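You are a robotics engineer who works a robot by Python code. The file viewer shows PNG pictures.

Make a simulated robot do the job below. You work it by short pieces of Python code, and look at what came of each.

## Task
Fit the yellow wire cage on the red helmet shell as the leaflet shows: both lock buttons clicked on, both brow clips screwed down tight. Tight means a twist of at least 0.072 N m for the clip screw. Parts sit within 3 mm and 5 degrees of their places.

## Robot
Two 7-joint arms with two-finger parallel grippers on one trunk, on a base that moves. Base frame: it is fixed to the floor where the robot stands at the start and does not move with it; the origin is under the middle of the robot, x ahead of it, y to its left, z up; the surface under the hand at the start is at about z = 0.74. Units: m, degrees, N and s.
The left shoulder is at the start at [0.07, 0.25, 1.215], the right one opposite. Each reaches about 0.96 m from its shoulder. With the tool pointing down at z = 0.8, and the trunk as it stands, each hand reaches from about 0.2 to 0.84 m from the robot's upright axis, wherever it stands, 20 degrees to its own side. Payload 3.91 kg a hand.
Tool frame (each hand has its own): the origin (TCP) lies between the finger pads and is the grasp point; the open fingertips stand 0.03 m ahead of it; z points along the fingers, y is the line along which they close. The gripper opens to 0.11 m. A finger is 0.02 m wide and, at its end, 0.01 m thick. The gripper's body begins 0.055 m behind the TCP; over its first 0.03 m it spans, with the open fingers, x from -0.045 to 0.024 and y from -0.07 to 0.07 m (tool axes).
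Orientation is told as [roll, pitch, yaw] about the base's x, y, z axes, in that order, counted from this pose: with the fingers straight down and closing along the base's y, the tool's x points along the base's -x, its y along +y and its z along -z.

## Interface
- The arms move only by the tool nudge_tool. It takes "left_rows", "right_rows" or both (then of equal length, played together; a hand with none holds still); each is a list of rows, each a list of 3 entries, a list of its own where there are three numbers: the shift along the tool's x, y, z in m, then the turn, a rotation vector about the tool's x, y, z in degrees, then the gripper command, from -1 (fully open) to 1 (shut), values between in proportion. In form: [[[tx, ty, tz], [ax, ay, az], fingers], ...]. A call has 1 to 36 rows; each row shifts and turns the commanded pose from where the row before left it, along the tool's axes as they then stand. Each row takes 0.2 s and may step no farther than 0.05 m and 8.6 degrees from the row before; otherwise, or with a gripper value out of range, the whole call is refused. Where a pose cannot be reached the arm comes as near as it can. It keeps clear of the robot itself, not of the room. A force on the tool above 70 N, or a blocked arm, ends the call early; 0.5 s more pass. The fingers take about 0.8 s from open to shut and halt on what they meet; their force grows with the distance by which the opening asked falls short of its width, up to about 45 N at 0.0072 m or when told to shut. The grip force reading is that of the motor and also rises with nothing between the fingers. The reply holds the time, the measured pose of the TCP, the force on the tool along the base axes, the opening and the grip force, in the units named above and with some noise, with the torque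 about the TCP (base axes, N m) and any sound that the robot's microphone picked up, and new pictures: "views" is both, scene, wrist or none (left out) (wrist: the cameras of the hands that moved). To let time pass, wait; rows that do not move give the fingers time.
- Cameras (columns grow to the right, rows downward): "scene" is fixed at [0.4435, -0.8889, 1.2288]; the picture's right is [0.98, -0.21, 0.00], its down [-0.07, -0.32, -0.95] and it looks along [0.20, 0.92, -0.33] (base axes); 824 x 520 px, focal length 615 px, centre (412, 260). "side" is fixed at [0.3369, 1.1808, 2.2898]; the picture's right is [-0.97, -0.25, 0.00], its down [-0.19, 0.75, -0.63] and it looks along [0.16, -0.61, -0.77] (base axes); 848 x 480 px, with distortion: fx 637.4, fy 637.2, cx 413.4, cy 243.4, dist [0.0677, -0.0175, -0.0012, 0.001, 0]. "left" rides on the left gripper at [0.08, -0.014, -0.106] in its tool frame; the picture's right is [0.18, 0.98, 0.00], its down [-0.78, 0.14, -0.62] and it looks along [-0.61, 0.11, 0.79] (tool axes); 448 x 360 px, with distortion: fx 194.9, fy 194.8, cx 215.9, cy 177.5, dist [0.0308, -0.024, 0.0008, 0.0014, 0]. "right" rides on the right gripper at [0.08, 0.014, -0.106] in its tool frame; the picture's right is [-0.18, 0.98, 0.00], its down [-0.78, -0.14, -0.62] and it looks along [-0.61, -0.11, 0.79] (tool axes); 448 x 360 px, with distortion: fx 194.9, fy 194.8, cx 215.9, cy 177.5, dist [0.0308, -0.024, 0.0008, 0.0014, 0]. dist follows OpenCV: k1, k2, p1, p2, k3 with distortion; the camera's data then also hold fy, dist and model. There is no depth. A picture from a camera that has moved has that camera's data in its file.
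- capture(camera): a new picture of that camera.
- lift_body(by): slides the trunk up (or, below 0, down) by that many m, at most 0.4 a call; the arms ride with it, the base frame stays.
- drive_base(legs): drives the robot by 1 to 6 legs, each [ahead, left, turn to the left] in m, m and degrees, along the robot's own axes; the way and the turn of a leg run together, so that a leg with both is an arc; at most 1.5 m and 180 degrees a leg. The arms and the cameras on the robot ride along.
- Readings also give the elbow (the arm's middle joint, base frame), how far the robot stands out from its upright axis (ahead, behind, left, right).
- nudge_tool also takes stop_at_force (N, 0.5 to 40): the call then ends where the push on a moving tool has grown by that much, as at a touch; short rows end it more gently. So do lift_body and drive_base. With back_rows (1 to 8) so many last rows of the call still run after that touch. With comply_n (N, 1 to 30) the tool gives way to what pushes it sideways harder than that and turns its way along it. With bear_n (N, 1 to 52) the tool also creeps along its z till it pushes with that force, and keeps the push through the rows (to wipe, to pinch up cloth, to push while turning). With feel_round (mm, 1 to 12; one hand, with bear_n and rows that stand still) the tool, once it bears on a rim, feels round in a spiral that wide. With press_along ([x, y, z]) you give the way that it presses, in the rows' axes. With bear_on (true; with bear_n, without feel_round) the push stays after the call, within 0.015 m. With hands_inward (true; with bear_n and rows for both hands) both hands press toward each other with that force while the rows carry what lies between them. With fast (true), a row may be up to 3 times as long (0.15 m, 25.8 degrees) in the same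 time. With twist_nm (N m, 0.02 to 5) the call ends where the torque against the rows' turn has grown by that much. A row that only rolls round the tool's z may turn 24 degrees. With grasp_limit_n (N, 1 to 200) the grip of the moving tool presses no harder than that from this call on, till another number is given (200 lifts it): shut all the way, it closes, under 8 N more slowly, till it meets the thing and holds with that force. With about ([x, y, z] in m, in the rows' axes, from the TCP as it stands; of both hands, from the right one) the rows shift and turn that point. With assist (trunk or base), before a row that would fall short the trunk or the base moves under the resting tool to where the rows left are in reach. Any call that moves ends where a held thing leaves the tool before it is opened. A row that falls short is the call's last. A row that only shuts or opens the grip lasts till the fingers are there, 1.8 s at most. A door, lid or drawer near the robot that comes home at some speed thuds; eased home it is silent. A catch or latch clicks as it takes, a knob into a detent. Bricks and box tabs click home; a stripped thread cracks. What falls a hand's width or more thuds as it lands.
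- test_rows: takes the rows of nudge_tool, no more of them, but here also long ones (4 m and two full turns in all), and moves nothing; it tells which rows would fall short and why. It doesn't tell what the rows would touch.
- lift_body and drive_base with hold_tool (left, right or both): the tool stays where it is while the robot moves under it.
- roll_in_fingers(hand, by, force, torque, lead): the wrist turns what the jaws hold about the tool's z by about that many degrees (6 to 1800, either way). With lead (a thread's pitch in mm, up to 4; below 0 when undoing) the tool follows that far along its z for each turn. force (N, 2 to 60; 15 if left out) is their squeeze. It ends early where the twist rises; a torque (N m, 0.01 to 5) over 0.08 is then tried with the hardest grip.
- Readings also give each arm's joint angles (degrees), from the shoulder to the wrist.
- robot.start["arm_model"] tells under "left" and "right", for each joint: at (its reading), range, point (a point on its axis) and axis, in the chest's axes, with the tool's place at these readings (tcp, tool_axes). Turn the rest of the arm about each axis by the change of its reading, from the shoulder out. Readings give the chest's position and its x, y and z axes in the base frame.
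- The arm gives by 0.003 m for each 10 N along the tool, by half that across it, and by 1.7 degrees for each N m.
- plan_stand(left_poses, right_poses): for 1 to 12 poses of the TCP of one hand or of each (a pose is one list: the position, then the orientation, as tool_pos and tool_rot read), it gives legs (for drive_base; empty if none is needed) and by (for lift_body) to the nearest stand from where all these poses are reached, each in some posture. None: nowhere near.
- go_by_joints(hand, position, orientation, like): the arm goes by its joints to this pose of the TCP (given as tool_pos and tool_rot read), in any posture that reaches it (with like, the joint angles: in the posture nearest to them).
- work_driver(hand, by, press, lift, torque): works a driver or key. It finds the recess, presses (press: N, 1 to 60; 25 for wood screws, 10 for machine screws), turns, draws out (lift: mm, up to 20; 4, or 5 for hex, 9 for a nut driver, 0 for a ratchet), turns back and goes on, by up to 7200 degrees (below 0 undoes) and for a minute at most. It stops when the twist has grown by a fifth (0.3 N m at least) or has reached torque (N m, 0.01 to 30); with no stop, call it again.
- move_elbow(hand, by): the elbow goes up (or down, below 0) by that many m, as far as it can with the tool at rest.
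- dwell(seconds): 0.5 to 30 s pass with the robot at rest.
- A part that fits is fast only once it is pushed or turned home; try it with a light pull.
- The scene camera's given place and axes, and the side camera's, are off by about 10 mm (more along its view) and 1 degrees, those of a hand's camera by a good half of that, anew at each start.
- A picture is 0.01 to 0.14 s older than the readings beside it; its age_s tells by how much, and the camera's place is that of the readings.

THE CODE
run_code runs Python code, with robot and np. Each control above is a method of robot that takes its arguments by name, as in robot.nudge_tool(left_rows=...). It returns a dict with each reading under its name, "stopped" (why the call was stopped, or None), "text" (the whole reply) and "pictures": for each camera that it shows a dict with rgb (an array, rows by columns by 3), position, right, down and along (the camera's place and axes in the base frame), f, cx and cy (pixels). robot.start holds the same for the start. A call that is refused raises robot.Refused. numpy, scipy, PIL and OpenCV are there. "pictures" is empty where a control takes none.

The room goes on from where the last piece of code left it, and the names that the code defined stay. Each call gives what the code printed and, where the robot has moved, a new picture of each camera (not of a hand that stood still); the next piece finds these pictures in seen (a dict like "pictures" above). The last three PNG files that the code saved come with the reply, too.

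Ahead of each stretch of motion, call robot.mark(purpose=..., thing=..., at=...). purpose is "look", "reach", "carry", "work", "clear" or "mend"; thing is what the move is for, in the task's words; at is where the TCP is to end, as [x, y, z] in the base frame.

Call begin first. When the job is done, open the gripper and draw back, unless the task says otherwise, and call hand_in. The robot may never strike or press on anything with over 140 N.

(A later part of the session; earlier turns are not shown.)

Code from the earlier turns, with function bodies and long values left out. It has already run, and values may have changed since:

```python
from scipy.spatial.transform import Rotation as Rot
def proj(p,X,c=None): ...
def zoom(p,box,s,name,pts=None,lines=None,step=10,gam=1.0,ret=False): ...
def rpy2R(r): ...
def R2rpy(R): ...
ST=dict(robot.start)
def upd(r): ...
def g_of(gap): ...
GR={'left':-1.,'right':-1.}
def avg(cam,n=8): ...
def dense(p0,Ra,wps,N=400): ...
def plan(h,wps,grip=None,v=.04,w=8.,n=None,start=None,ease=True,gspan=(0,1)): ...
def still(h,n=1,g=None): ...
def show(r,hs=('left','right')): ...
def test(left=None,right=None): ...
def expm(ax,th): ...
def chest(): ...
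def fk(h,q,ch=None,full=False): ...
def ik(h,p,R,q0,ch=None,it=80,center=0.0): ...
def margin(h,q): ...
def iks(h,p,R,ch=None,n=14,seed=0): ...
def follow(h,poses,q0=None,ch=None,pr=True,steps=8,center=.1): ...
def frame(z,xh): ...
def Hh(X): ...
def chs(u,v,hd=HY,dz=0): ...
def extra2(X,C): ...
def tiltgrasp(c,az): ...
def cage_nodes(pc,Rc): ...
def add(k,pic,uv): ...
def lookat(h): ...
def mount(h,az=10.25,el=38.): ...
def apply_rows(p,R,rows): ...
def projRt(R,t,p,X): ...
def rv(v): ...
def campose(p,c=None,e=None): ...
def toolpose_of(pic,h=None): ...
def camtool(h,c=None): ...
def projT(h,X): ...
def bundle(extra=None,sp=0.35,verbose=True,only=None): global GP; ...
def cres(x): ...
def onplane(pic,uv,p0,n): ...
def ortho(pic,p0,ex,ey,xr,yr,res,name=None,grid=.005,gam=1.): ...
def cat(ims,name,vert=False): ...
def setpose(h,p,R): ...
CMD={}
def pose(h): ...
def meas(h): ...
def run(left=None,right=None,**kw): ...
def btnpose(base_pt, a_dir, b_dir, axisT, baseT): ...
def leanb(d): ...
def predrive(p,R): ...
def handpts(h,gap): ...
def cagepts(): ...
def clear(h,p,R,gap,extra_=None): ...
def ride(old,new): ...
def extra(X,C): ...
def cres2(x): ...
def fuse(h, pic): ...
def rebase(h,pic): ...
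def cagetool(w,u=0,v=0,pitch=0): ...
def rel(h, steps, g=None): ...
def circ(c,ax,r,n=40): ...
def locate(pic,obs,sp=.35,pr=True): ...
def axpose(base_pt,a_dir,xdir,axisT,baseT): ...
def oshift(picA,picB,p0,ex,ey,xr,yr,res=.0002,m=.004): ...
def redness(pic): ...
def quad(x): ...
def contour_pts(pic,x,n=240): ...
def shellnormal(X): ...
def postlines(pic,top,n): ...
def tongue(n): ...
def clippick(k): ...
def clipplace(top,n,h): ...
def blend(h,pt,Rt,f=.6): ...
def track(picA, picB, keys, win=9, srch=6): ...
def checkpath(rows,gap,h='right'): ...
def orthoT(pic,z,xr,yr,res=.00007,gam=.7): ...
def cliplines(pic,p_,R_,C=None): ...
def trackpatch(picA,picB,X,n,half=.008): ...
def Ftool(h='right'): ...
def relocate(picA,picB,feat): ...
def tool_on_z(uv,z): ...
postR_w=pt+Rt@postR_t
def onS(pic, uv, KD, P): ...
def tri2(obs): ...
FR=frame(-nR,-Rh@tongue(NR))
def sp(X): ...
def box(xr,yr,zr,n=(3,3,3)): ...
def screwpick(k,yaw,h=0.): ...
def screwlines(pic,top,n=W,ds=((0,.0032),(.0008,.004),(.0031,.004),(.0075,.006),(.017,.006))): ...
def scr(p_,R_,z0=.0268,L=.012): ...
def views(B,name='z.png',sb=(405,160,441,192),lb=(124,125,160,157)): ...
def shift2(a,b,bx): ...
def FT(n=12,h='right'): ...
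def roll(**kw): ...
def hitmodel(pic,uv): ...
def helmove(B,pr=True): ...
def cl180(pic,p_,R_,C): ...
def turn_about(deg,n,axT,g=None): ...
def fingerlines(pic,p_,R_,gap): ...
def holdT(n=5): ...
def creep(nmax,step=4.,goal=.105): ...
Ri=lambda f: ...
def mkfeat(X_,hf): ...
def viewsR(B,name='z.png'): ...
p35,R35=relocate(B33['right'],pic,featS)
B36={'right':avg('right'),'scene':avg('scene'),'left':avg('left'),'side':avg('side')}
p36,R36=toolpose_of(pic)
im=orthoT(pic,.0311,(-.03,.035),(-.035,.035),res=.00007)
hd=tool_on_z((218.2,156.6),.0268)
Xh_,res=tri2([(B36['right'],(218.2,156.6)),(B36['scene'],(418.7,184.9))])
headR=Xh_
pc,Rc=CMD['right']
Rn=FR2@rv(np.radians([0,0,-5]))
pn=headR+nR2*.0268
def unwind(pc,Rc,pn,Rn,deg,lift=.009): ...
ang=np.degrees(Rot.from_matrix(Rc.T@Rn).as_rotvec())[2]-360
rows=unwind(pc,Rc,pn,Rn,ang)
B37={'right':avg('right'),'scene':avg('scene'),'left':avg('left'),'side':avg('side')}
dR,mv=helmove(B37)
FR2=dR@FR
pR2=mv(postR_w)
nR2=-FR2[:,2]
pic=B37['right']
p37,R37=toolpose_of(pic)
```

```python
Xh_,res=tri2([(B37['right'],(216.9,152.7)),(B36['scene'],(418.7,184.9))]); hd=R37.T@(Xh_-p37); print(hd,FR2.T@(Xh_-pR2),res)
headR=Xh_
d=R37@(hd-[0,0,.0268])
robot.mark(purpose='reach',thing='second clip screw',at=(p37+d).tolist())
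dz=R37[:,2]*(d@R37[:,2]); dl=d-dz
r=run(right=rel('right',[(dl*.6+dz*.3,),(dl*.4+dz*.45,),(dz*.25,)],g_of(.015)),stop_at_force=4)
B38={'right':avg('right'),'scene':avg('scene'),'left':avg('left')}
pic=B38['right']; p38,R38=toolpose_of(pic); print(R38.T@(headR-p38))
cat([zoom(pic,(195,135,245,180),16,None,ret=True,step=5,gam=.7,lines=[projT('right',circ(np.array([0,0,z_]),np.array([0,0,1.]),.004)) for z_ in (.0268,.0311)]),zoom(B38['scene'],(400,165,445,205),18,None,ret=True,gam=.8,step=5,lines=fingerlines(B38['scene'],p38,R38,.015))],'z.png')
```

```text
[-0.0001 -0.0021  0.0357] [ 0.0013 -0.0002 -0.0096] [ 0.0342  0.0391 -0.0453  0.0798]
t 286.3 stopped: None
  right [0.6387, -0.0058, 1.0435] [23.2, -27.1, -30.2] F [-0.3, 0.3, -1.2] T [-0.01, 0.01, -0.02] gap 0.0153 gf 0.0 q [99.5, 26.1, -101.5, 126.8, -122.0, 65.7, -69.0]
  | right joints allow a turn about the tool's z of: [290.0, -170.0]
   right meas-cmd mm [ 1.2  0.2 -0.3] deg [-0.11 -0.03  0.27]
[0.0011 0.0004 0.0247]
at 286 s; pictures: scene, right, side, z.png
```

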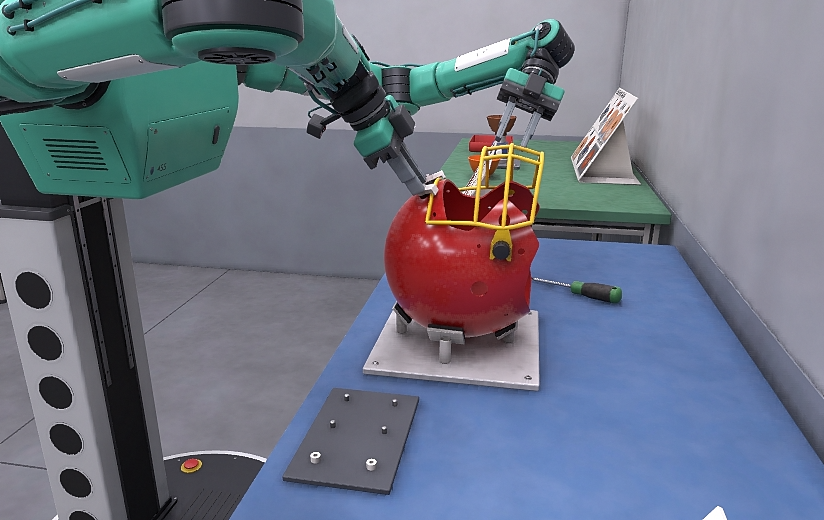

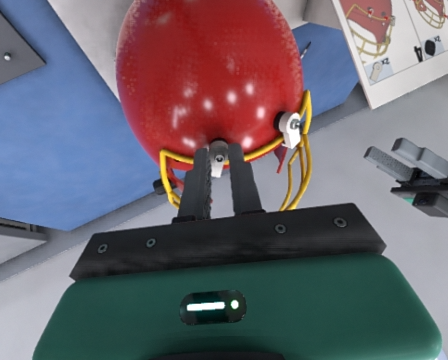

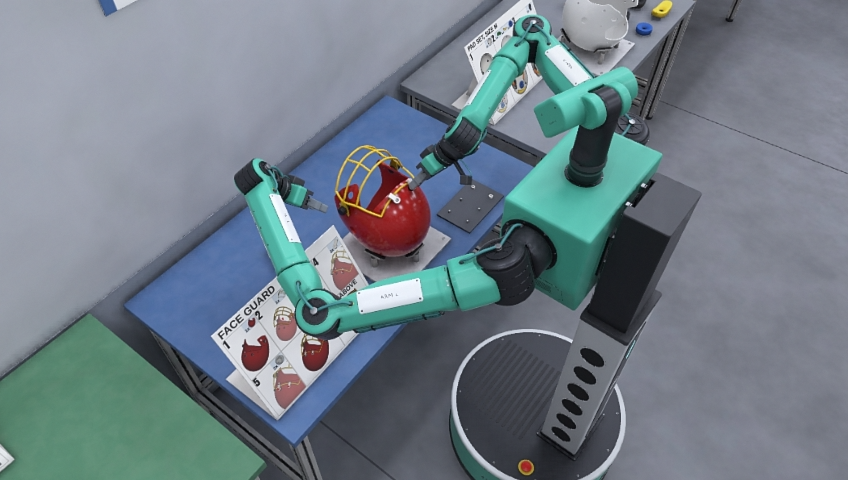

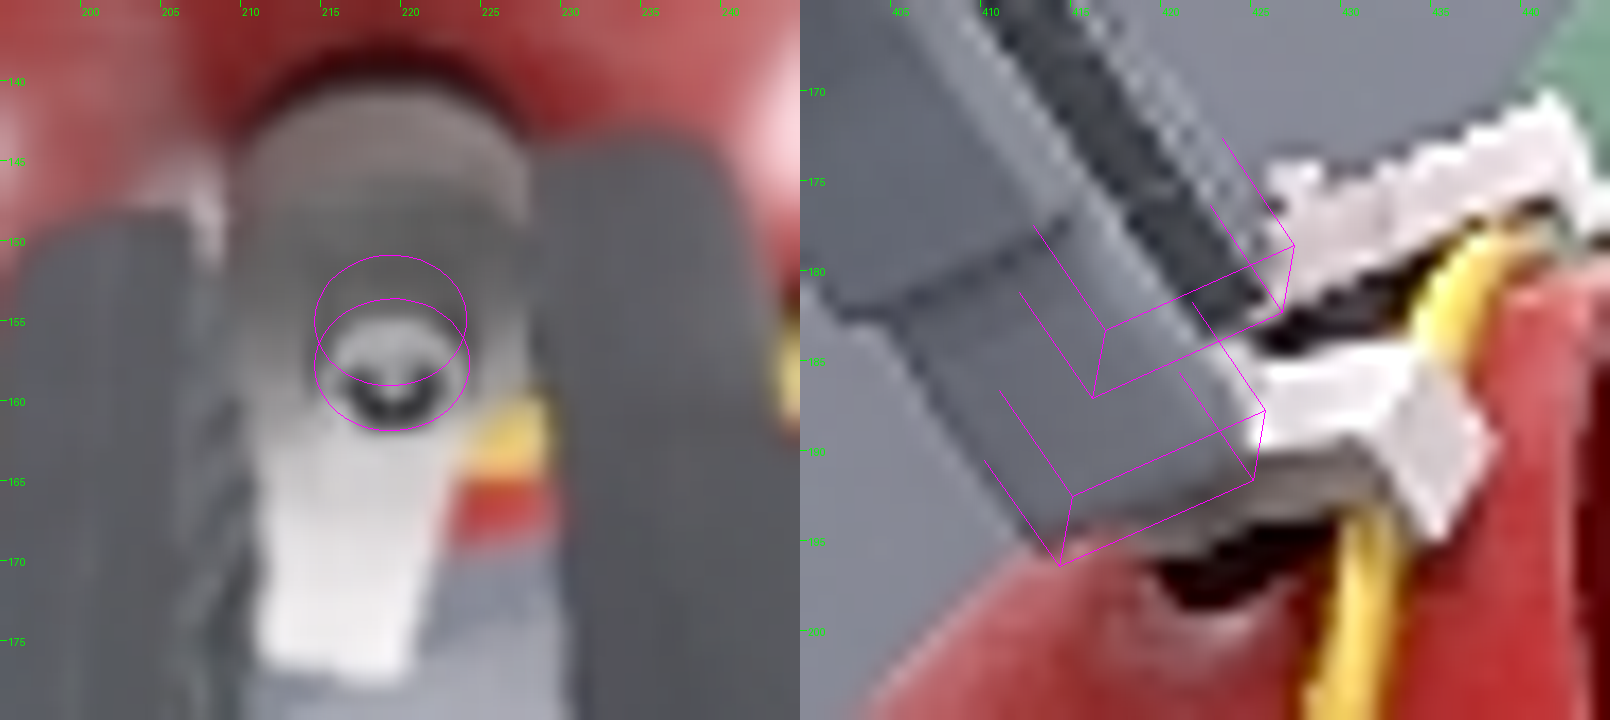

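```python
robot.mark(purpose='work',thing='second clip screw',at=(p38+R38[:,2]*.001).tolist())
r=run(right=rel('right',[(-R38[:,2]*.0007,)],g_of(.011)))
r=roll(by=1440,force=12,lead=.7,torque=.03); print(ST['right_elbow'])
B39={'right':avg('right'),'scene':avg('scene'),'left':avg('left'),'side':avg('side')}
dR,mv=helmove(B39); FR2=dR@FR; pR2=mv(postR_w); nR2=-FR2[:,2]
pic=B39['right']; p39,R39=toolpose_of(pic); print(R39.T@(pR2-p39),np.degrees(Rot.from_matrix(FR2.T@R39).as_rotvec()))
viewsR(B39)
im=orthoT(pic,.0311,(-.03,.035),(-.035,.035),res=.00007); im.save('z2.png')
```

```text
t 287.2 stopped: None
  right [0.6375, -0.0061, 1.043] [23.3, -27.2, -30.3] F [-0.5, 0.3, -0.6] T [-0.01, -0.01, -0.01] gap 0.0115 gf 0.1 q [99.4, 26.4, -101.4, 127.0, -121.9, 65.5, -69.1]
  | right joints allow a turn about the tool's z of: [290.0, -170.0]
   right meas-cmd mm [ 0.4  0.  -1.4] deg [-0.08 -0.16  0.22]
t 336.4 stopped: the grip shut on nothing
  right [0.6389, -0.0088, 1.0437] [28.6, 21.1, -110.4] F [-1.2, 1.6, -1.8] T [0.01, 0.06, 0.05] gap 0.0116 gf 12.3 q [76.5, 26.7, -78.8, 126.6, -127.4, 83.4, 8.6]
  | fingers rolled: 810.0
  | strokes: 5
  | stopped: the grip shut on nothing
(array([ 0.3609, -2.4674,  1.0108]), array([ 0.0737,  0.0019, -0.0276]))
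[0.4079, -0.3753, 1.1295]
15 feats; rot(helmet axes) [2.49 2.94 1.28] shift [ 1.3 -1.6 -0.1] rms 0.31
[-0.0001  0.0008  0.0348] [ 0.0965 -1.4316 86.7013]
at 337 s; pictures: scene, right, side, z.png, z2.png
```

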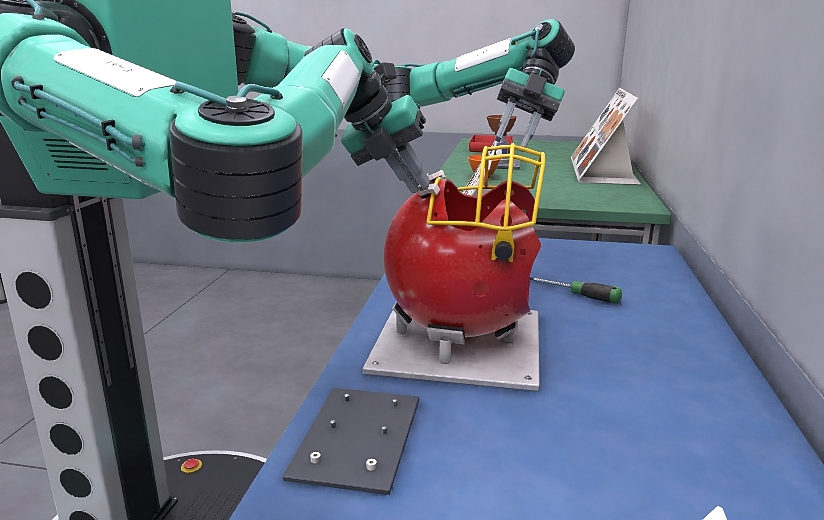

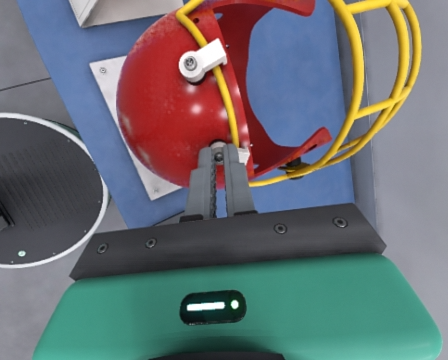

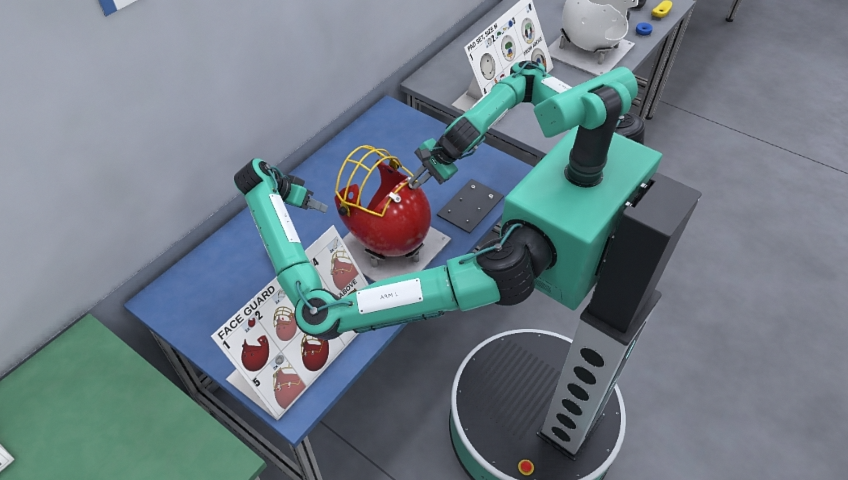

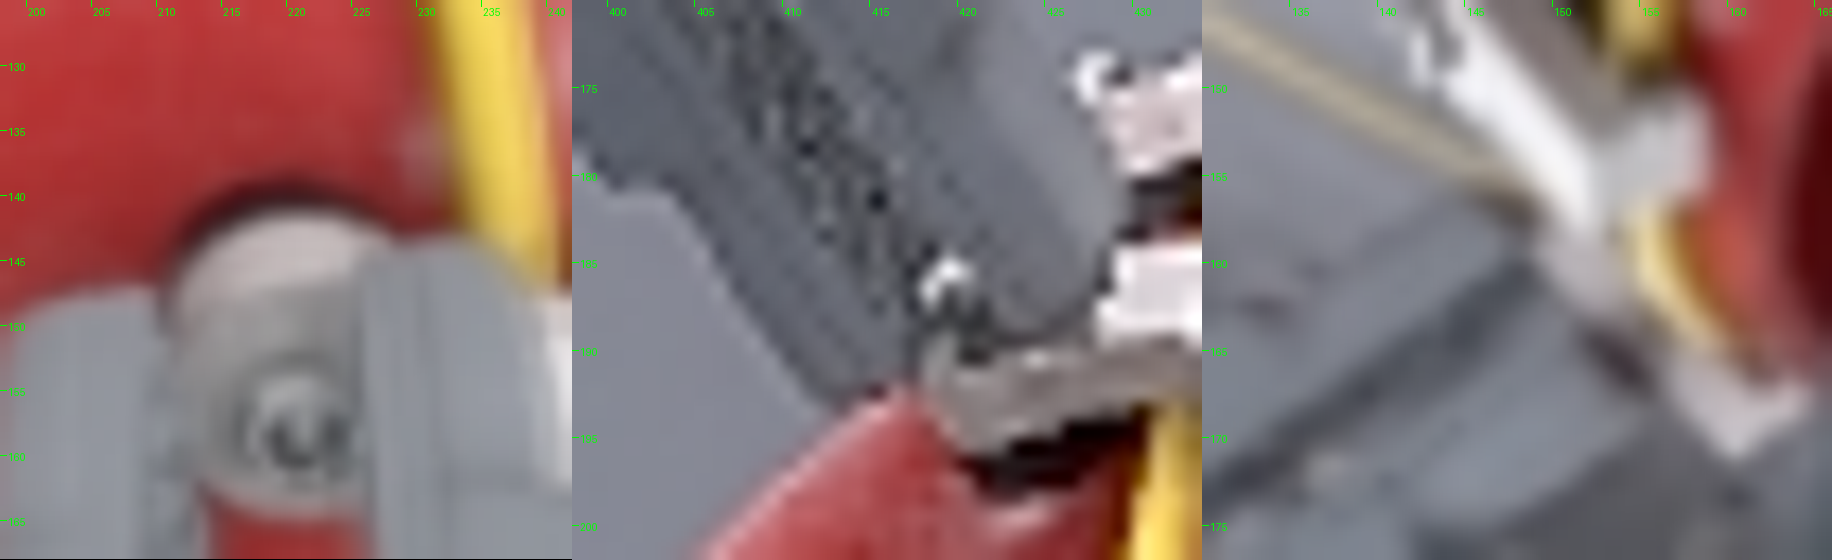

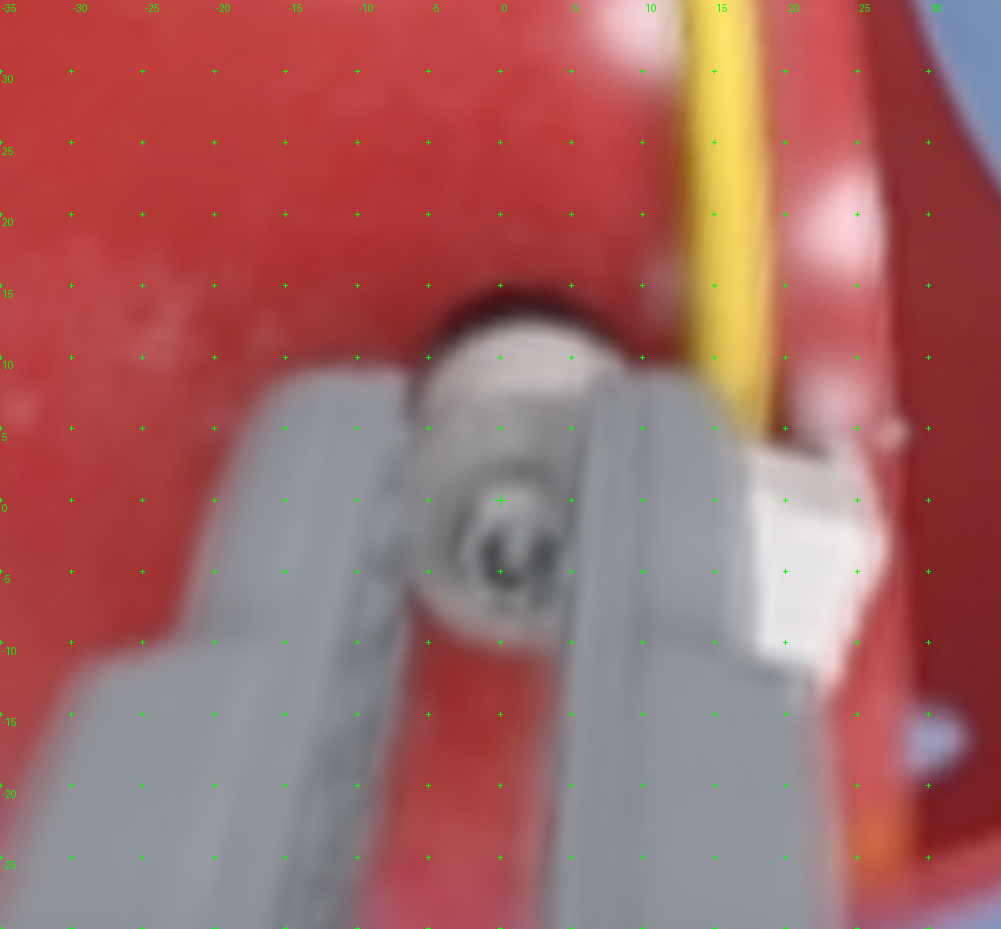

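```python
Xh_,res=tri2([(B39['right'],(220.8,158.3)),(B39['scene'],(419.6,186.1))]); hd=R39.T@(Xh_-p39); print(hd,FR2.T@(Xh_-pR2),res)
Rc_=FR2@rv(np.radians([0,0,17])); ct=pR2+nR2*.004+FR2@np.array([.001,0,0])
ims=[zoom(B39[c_],b_,22,None,gam=.7,ret=True,step=5,lines=fingerlines(B39[c_],p39,R39,.0116)+cliplines(B39[c_],ct,Rc_,np.zeros(3))+[proj(B39[c_],circ(ct+nR2*.0043,nR2,.004))+.5]) for c_,b_ in (('scene',(406,172,444,202)),('left',(140,147,172,177)))]
cat(ims,'z.png')
ims=[zoom(B39[c_],b_,22,None,gam=.7,ret=True,step=5) for c_,b_ in (('scene',(406,172,444,202)),('left',(140,147,172,177)))]
cat(ims,'z2.png')
```

```text
[-0.0008  0.0006  0.0268] [ 0.0003 -0.0006 -0.008 ] [-0.4318  0.2577  0.8824 -0.2772]
at 337 s; pictures: z.png, z2.png
```

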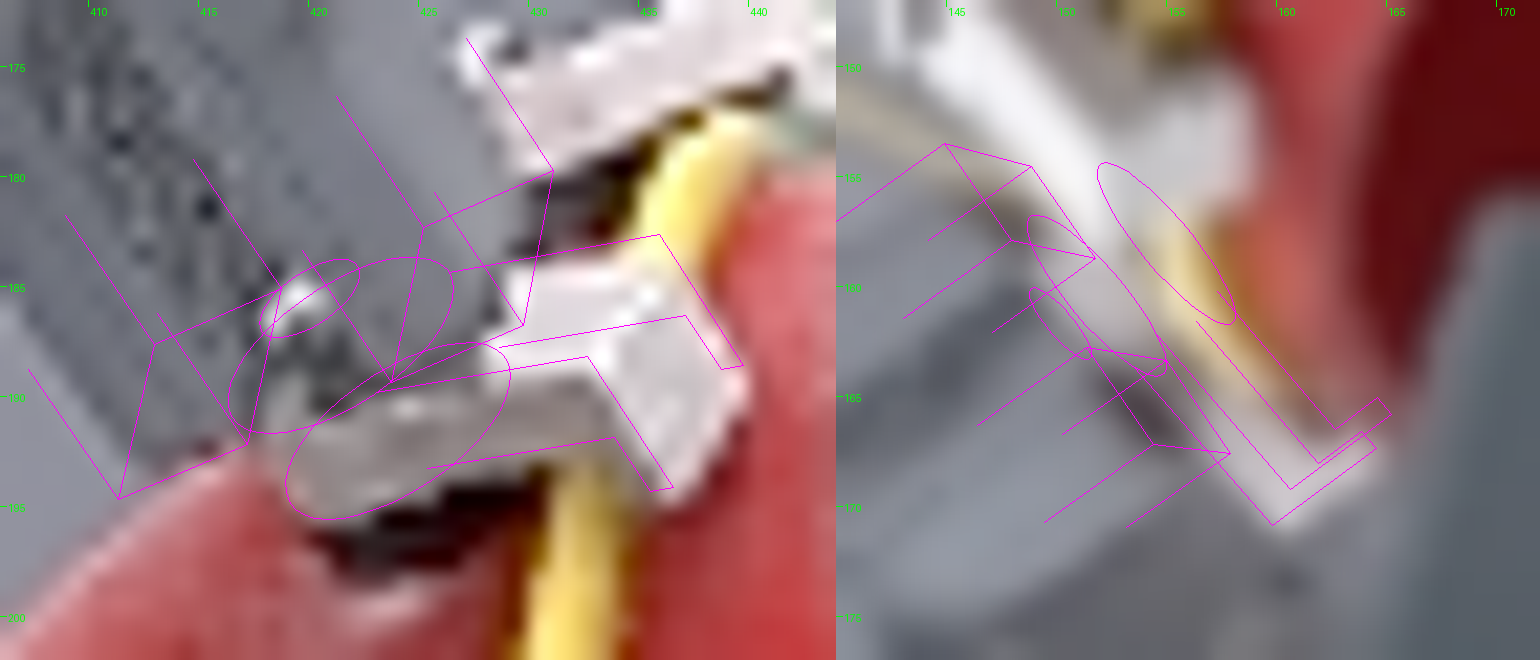

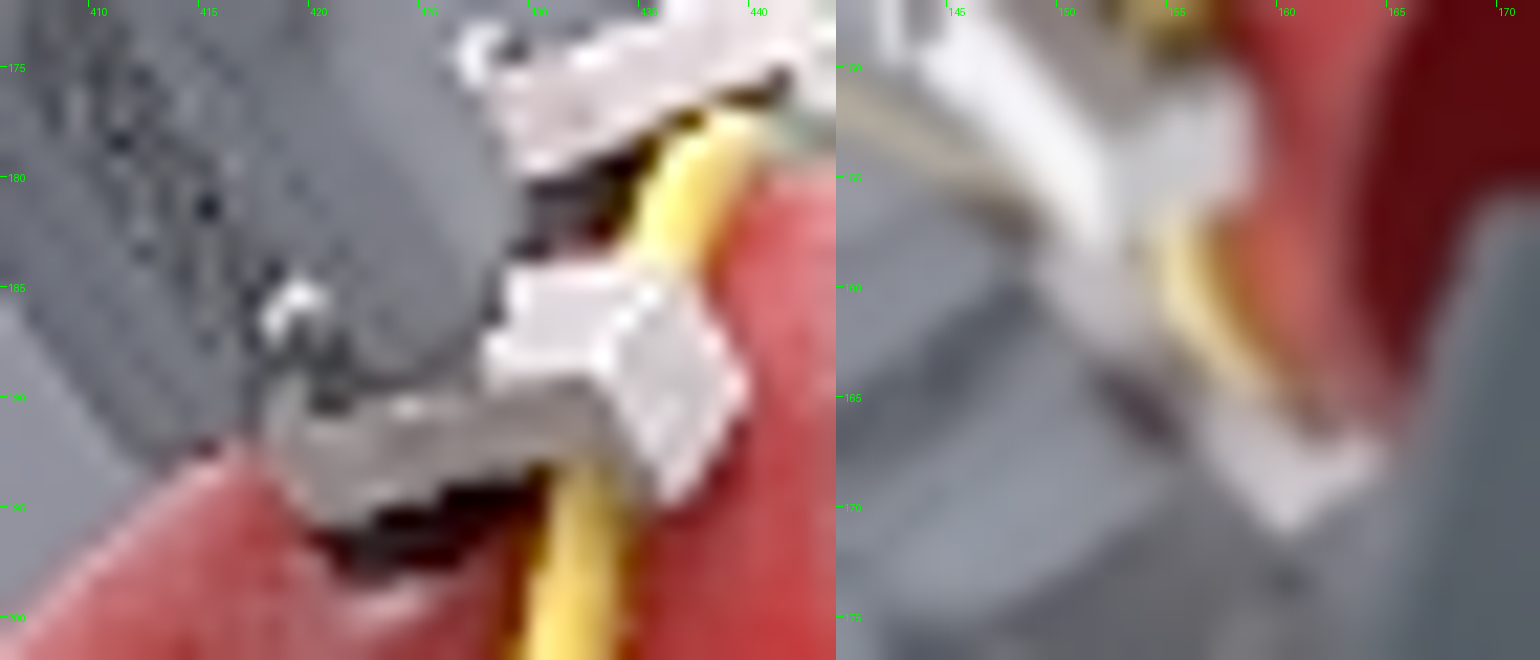

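```python
headR=p39+R39@tool_on_z((220.8,158.3),.0262)
CMD['right']=((p39+meas('right')[0])/2,meas('right')[1]); pc,Rc=CMD['right']
Rn=FR2@rv(np.radians([0,0,-5])); pn=headR+(pc-p39)+nR2*.0272
ang=np.degrees(Rot.from_matrix(Rc.T@Rn).as_rotvec())[2]; print(ang)
tilt=Rot.from_matrix(Rn@rv(np.radians([0,0,-ang]))@Rc.T).as_rotvec()
GR['right']=g_of(.0165)
rows=still('right',1)+rel('right',[(pn+nR2*.0008-pc,np.degrees(tilt))])+[[[0,0,0],[0,0,ang/5],GR['right']]]*5
robot.mark(purpose='mend',thing='second clip screw',at=(pn+nR2*.0008).tolist())
r=run(right=rows); print(Ftool(),ST['right_elbow'])
B40={'right':avg('right'),'scene':avg('scene'),'left':avg('left'),'side':avg('side')}
dR,mv=helmove(B40); FR2=dR@FR; pR2=mv(postR_w); nR2=-FR2[:,2]
pic=B40['right']; p40,R40=toolpose_of(pic); print(R40.T@(pR2-p40),R40.T@(pR2-meas('right')[0]),np.degrees(Rot.from_matrix(FR2.T@R40).as_rotvec()))
def headview(B,gap,name='z.png'):
    pic=B['right']; p_,R_=toolpose_of(pic)
    cat([zoom(pic,(195,135,245,180),16,None,ret=True,step=5,gam=.7,lines=[projT('right',circ(np.array([0,0,z_]),np.array([0,0,1.]),.004)) for z_ in (.0268,.0311)]),zoom(B['scene'],(400,165,445,205),18,None,ret=True,gam=.8,step=5,lines=fingerlines(B['scene'],p_,R_,gap))],name)
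headview(B40,.0165)
```

```text
-91.72958477023745
t 338.9 stopped: None
  right [0.6399, -0.0091, 1.0436] [24.2, -26.6, -29.3] F [-0.8, 0.2, 0.3] T [0.0, 0.01, -0.01] gap 0.0167 gf 0.1 q [92.5, 28.4, -94.8, 126.7, -122.4, 68.9, -75.0]
  | right joints allow a turn about the tool's z of: [290.0, -160.0]
   right meas-cmd mm [ 0.9  0.8 -2. ] deg [ 0.22 -0.31  0.22]
(array([ 0.577 ,  0.058 , -0.6586]), array([0.0089, 0.0052, 0.0097])) [0.4064, -0.3873, 1.2276]
15 feats; rot(helmet axes) [2.02 3.16 1.3 ] shift [ 1.9 -1.8 -0.7] rms 0.28
[-0.0022 -0.0007  0.0357] [-0.0013  0.0005  0.0353] [-0.7428 -0.1945 -4.8874]
at 339 s; pictures: scene, right, side, z.png
```

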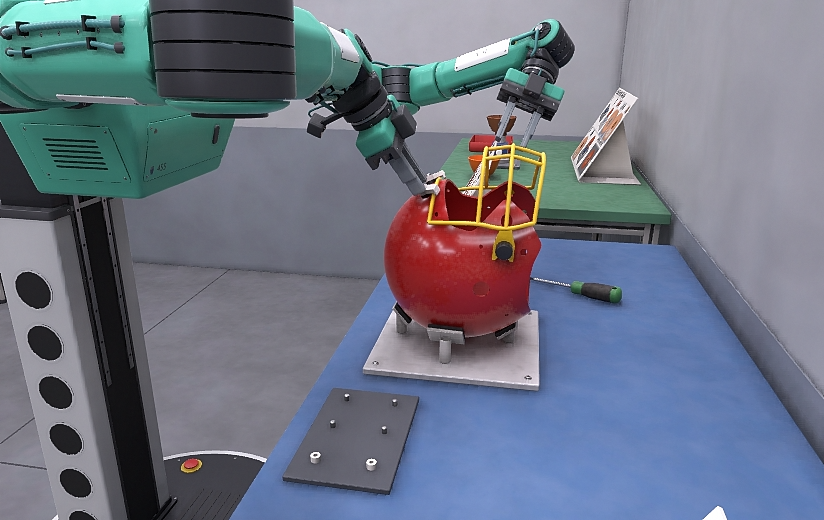

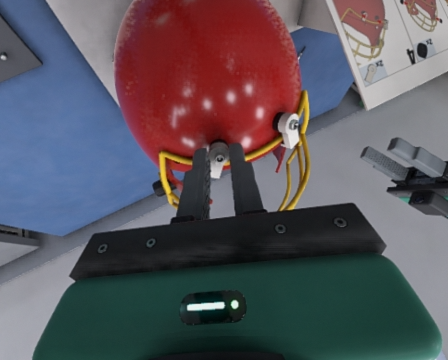

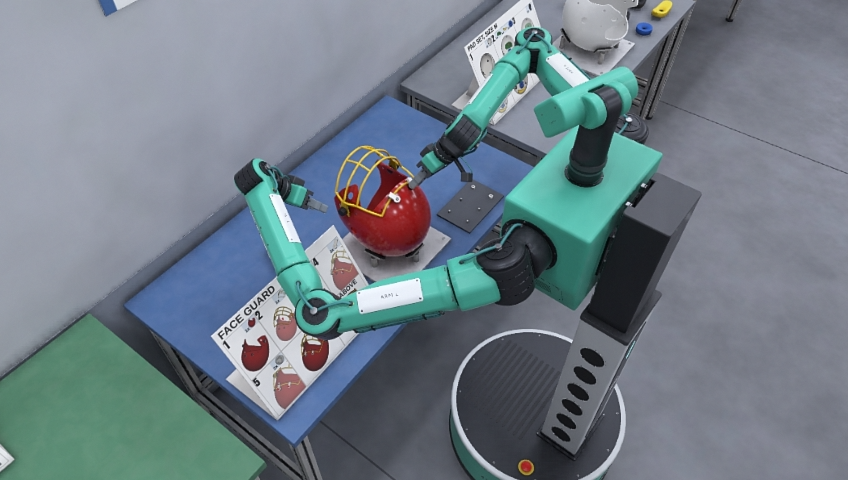

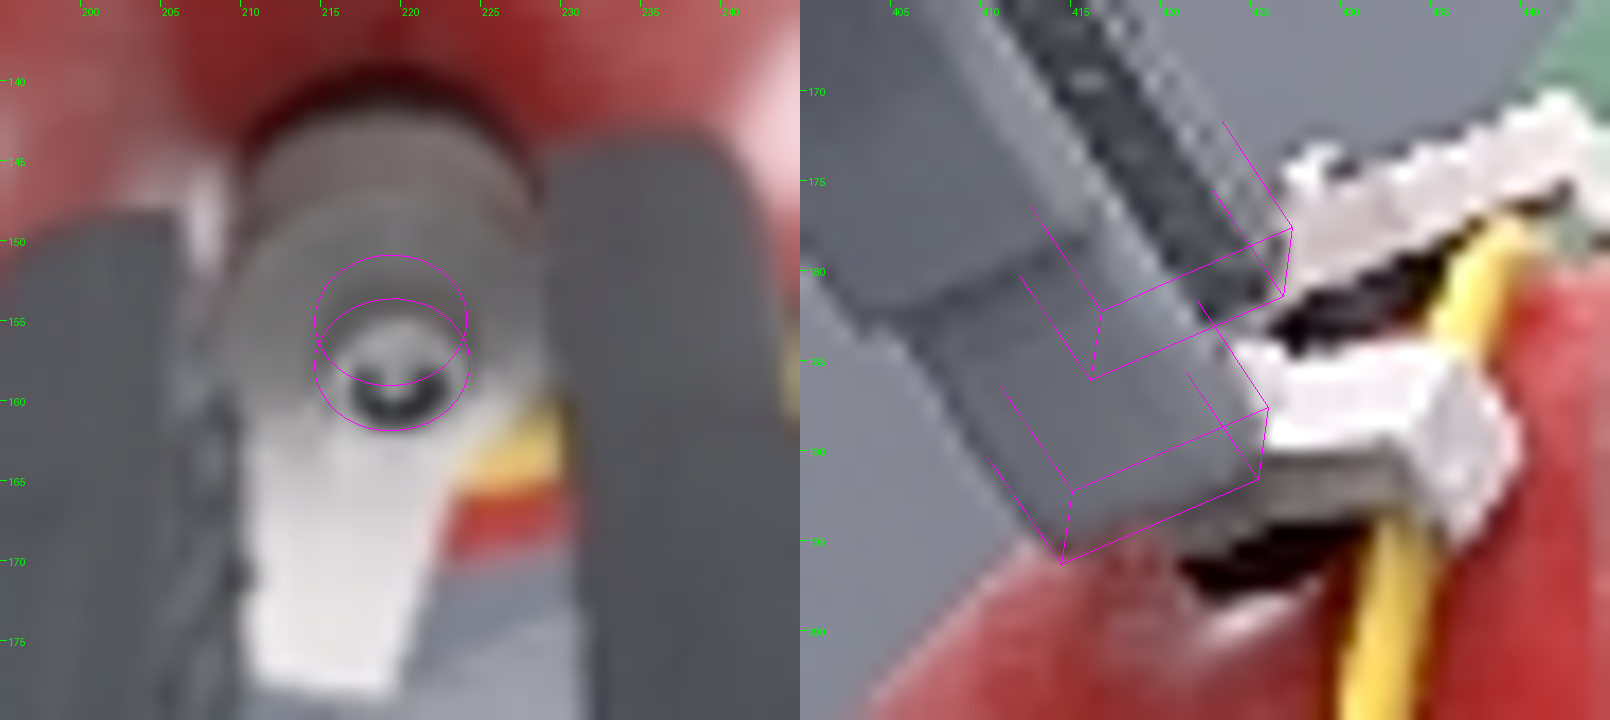

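```python
d=R40@np.array([-.0012,.0002,.0002])
robot.mark(purpose='work',thing='second clip screw',at=(p40+d).tolist())
r=run(right=rel('right',[(d,)],g_of(.012))+still('right',1,g_of(.009))+still('right',2,g_of(.0048))); print(Ftool())
a0=meas('right')[1]
if np.linalg.norm(Ftool()[0])<5 and .0062<ST['right_finger_gap']<.0083:
    r=run(right=[[[0,0,.0007*6/360],[0,0,6.],GR['right']]]*19,twist_nm=.035); print(Ftool(),ST['right_elbow'])
    print('turned',np.degrees(Rot.from_matrix(a0.T@meas('right')[1]).as_rotvec()))
B41={'right':avg('right'),'scene':avg('scene'),'left':avg('left'),'side':avg('side')}
dR,mv=helmove(B41); FR2=dR@FR; pR2=mv(postR_w); nR2=-FR2[:,2]
pic=B41['right']; p41,R41=toolpose_of(pic); print(R41.T@(pR2-p41),R41.T@(pR2-meas('right')[0]),np.degrees(Rot.from_matrix(FR2.T@R41).as_rotvec()))
headview(B41,.0075)
```

```text
t 339.9 stopped: None
  right [0.6409, -0.0093, 1.0452] [23.9, -26.5, -29.5] F [1.0, 0.6, -0.7] T [-0.01, -0.01, 0.0] gap 0.0073 gf 31.6 q [92.6, 28.3, -94.7, 126.4, -122.1, 69.1, -75.0]
  | right joints allow a turn about the tool's z of: [290.0, -160.0]
   right meas-cmd mm [ 0.8  0.9 -0.8] deg [ 0.04 -0.1  -0.12]
(array([-0.2022,  0.5699,  1.2183]), array([ 0.0034, -0.0118, -0.0071]))
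t 344.2 stopped: None
  right [0.6414, -0.0096, 1.0455] [17.7, 31.0, -132.8] F [3.3, -1.0, -1.3] T [-0.05, -0.03, -0.01] gap 0.0073 gf 31.4 q [72.0, 26.4, -73.9, 126.6, -128.2, 85.4, 27.6]
  | right joints allow a turn about the tool's z of: [180.0, -280.0]
   right meas-cmd mm [ 1.2  0.6 -0.3] deg [ 0.11 -0.24 -0.06]
(array([0.6234, 2.379 , 2.7444]), array([-0.0531, -0.0094, -0.0243])) [0.4046, -0.3745, 1.1057]
turned [ -0.1803   0.0969 113.9715]
14 feats; rot(helmet axes) [2.26 3.26 1.72] shift [ 2.1 -1.4 -0.7] rms 0.33
[-0.0009  0.0016  0.0351] [-0.0009 -0.0003  0.0361] [ -0.935   -0.2997 109.5943]
at 344 s; pictures: scene, right, side, z.png
```

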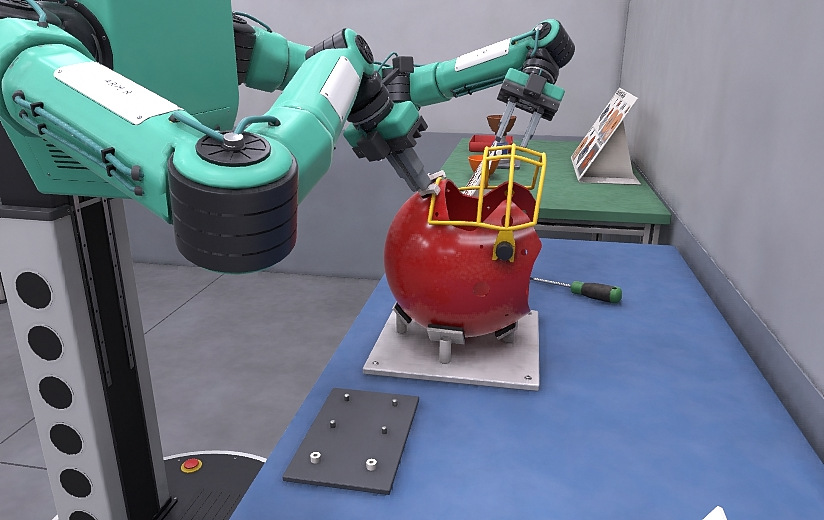

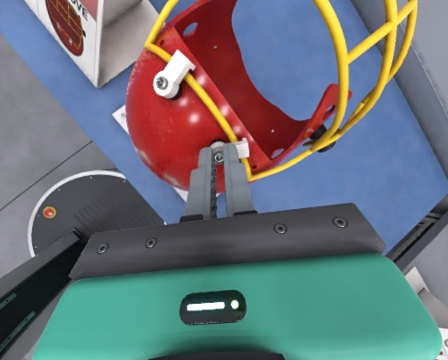

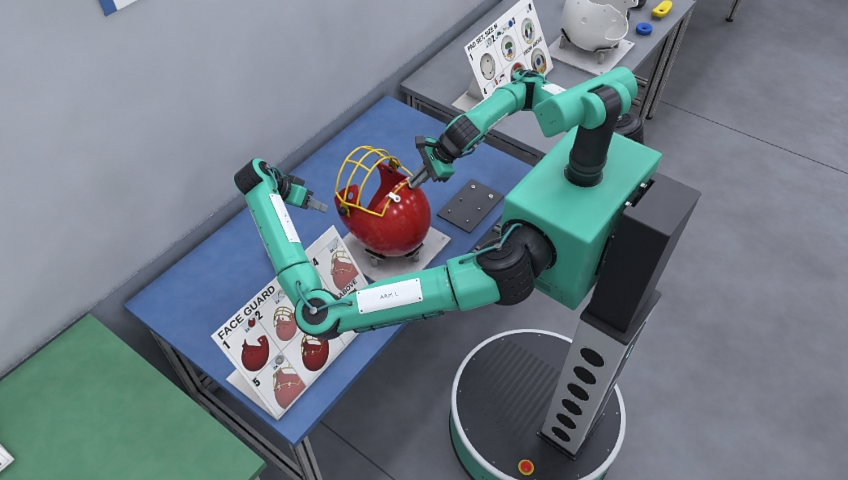

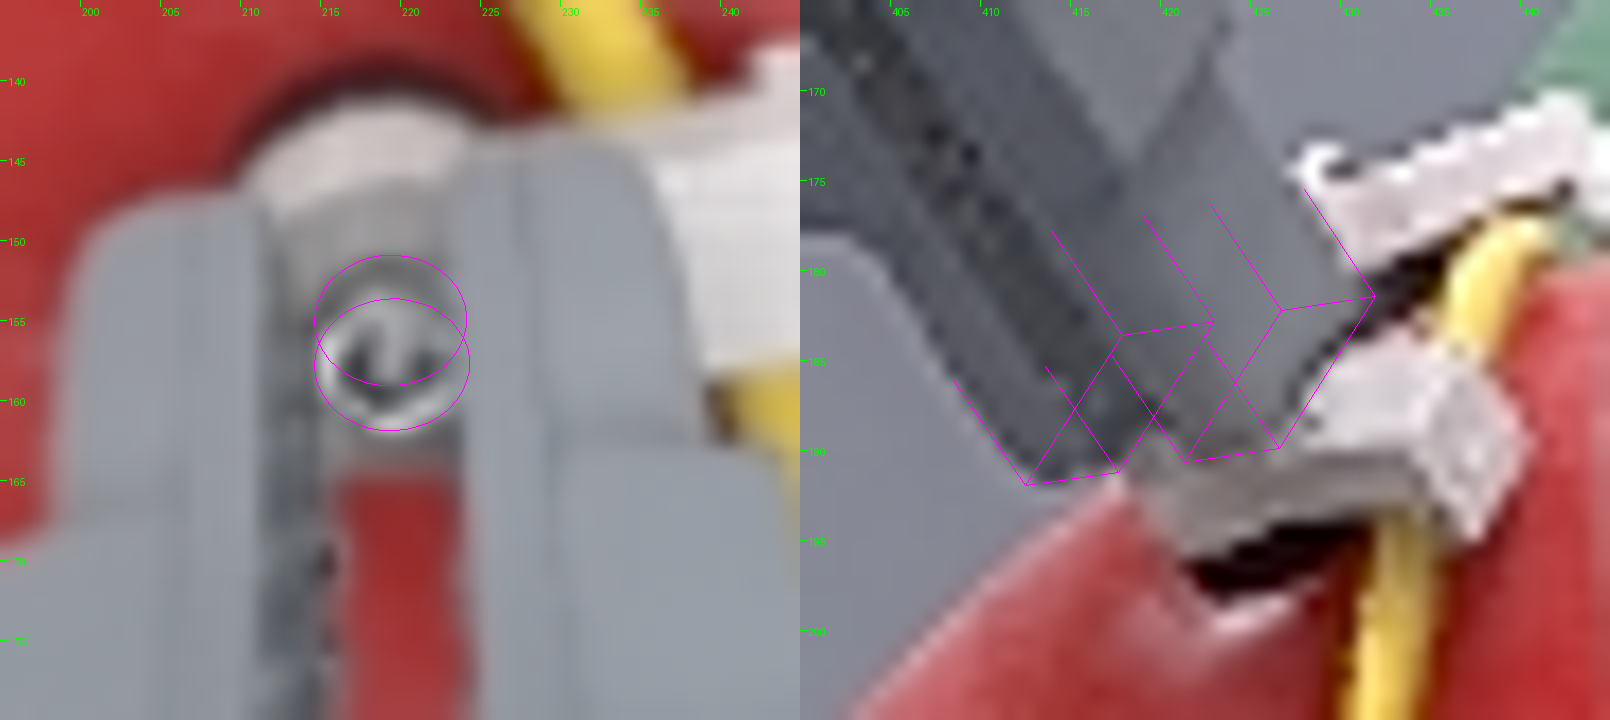

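```python
GR['right']=g_of(.015)
rows=still('right',2)+[[[0,0,0],[0,0,-114/5],GR['right']]]*5
r=run(right=rows); print(Ftool(),ST['right_elbow'])
B42={'right':avg('right'),'scene':avg('scene'),'left':avg('left'),'side':avg('side')}
dR,mv=helmove(B42); FR2=dR@FR; pR2=mv(postR_w); nR2=-FR2[:,2]
pic=B42['right']; p42,R42=toolpose_of(pic); print(R42.T@(pR2-p42),R42.T@(pR2-meas('right')[0]),np.degrees(Rot.from_matrix(FR2.T@R42).as_rotvec()))
headview(B42,.015)
```

```text
t 347.1 stopped: None
  right [0.6406, -0.0093, 1.0456] [23.7, -26.7, -29.3] F [0.0, -0.3, -0.2] T [0.02, 0.0, 0.01] gap 0.0143 gf 0.1 q [92.8, 28.2, -94.7, 126.5, -122.1, 69.2, -75.1]
  | right joints allow a turn about the tool's z of: [290.0, -160.0]
   right meas-cmd mm [ 0.4  0.9 -0.2] deg [-0.22 -0.18 -0.01]
(array([-0.0413, -0.3379,  0.1189]), array([-0.0201,  0.0094,  0.0029])) [0.4095, -0.3874, 1.2292]
14 feats; rot(helmet axes) [2.   3.25 1.47] shift [ 2.2 -1.7 -0.9] rms 0.27
[-0.0016 -0.001   0.0357] [-0.0001 -0.0002  0.0368] [-0.2585 -0.5606 -4.8784]
at 347 s; pictures: scene, right, side, z.png
```

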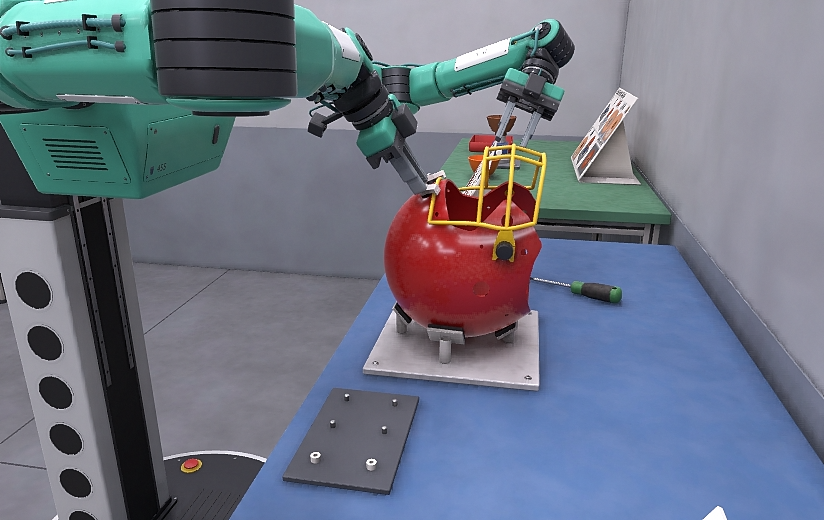

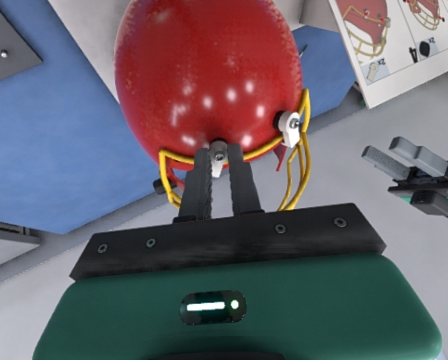

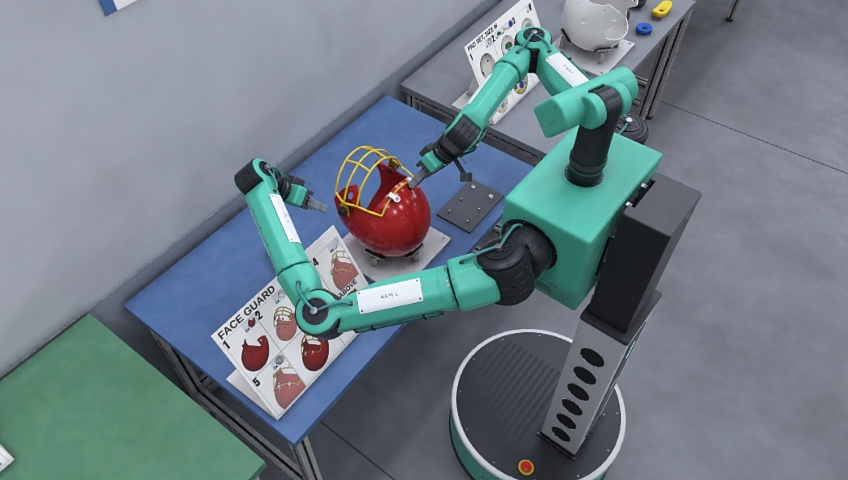

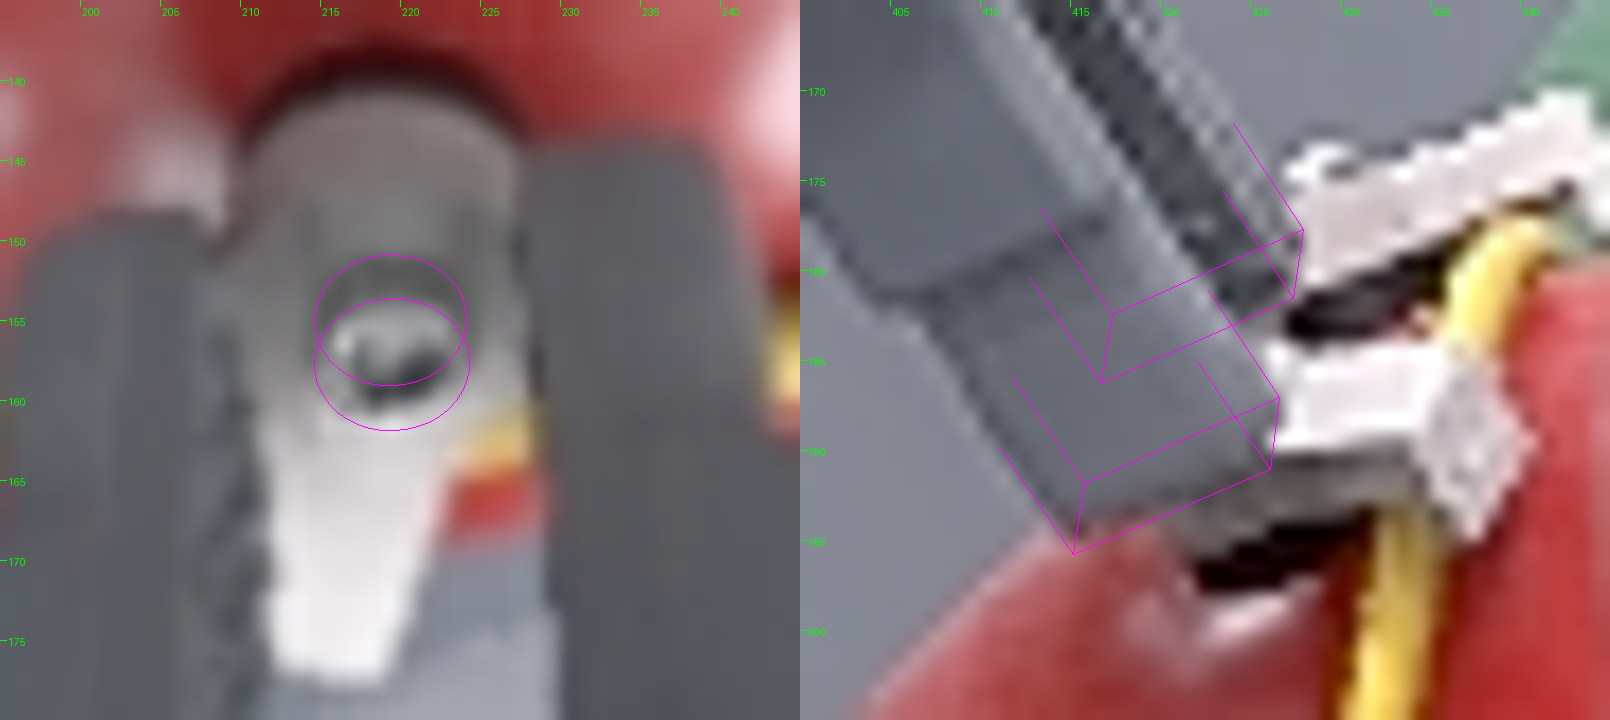

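```python
d=R42@np.array([-.0002,0,.0005])
r=run(right=rel('right',[(d,)],g_of(.011))+still('right',1,g_of(.0085))+still('right',2,g_of(.0055))); print(Ftool())
a0=meas('right')[1]
if np.linalg.norm(Ftool()[0])<5 and .0062<ST['right_finger_gap']<.0083:
    r=run(right=[[[0,0,.0007*6/360],[0,0,6.],GR['right']]]*21,twist_nm=.035); print(Ftool(),ST['right_elbow'])
    print('turned',np.degrees(Rot.from_matrix(a0.T@meas('right')[1]).as_rotvec()))
B43={'right':avg('right'),'scene':avg('scene'),'left':avg('left'),'side':avg('side')}
dR,mv=helmove(B43); FR2=dR@FR; pR2=mv(postR_w); nR2=-FR2[:,2]
pic=B43['right']; p43,R43=toolpose_of(pic); print(R43.T@(pR2-p43),R43.T@(pR2-meas('right')[0]),np.degrees(Rot.from_matrix(FR2.T@R43).as_rotvec()))
headview(B43,.0075)
```

```text
t 348.1 stopped: None
  right [0.6408, -0.0094, 1.0454] [24.2, -26.5, -29.4] F [-0.2, 0.6, 1.5] T [0.03, -0.05, 0.04] gap 0.0077 gf 12.6 q [92.6, 28.4, -94.6, 126.4, -122.1, 68.8, -75.2]
  | right joints allow a turn about the tool's z of: [290.0, -160.0]
   right meas-cmd mm [ 0.2  0.8 -0.1] deg [ 0.27 -0.23  0.12]
(array([-0.2498,  1.0233, -1.2412]), array([-0.0632, -0.0209, -0.0238]))
t 352.8 stopped: None
  right [0.6408, -0.0097, 1.0453] [10.1, 33.7, -146.9] F [1.9, 1.2, 0.8] T [0.02, -0.04, 0.04] gap 0.0077 gf 12.6 q [69.5, 25.8, -71.5, 126.4, -128.9, 87.3, 37.9]
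  | right joints allow a turn about the tool's z of: [170.0, -290.0]
   right meas-cmd mm [ 0.   0.4 -0. ] deg [ 0.11  0.01 -0.26]
(array([ 2.3133, -0.0701,  0.5778]), array([ 0.018 ,  0.0501, -0.0278])) [0.4028, -0.3682, 1.0882]
turned [  0.2564  -0.4235 126.2533]
14 feats; rot(helmet axes) [2.23 3.29 1.72] shift [ 2.4 -1.6 -0.5] rms 0.28
[0.0002 0.0016 0.0353] [0.0001 0.0005 0.0362] [ -0.6398  -0.281  121.6989]
at 353 s; pictures: scene, right, side, z.png
```

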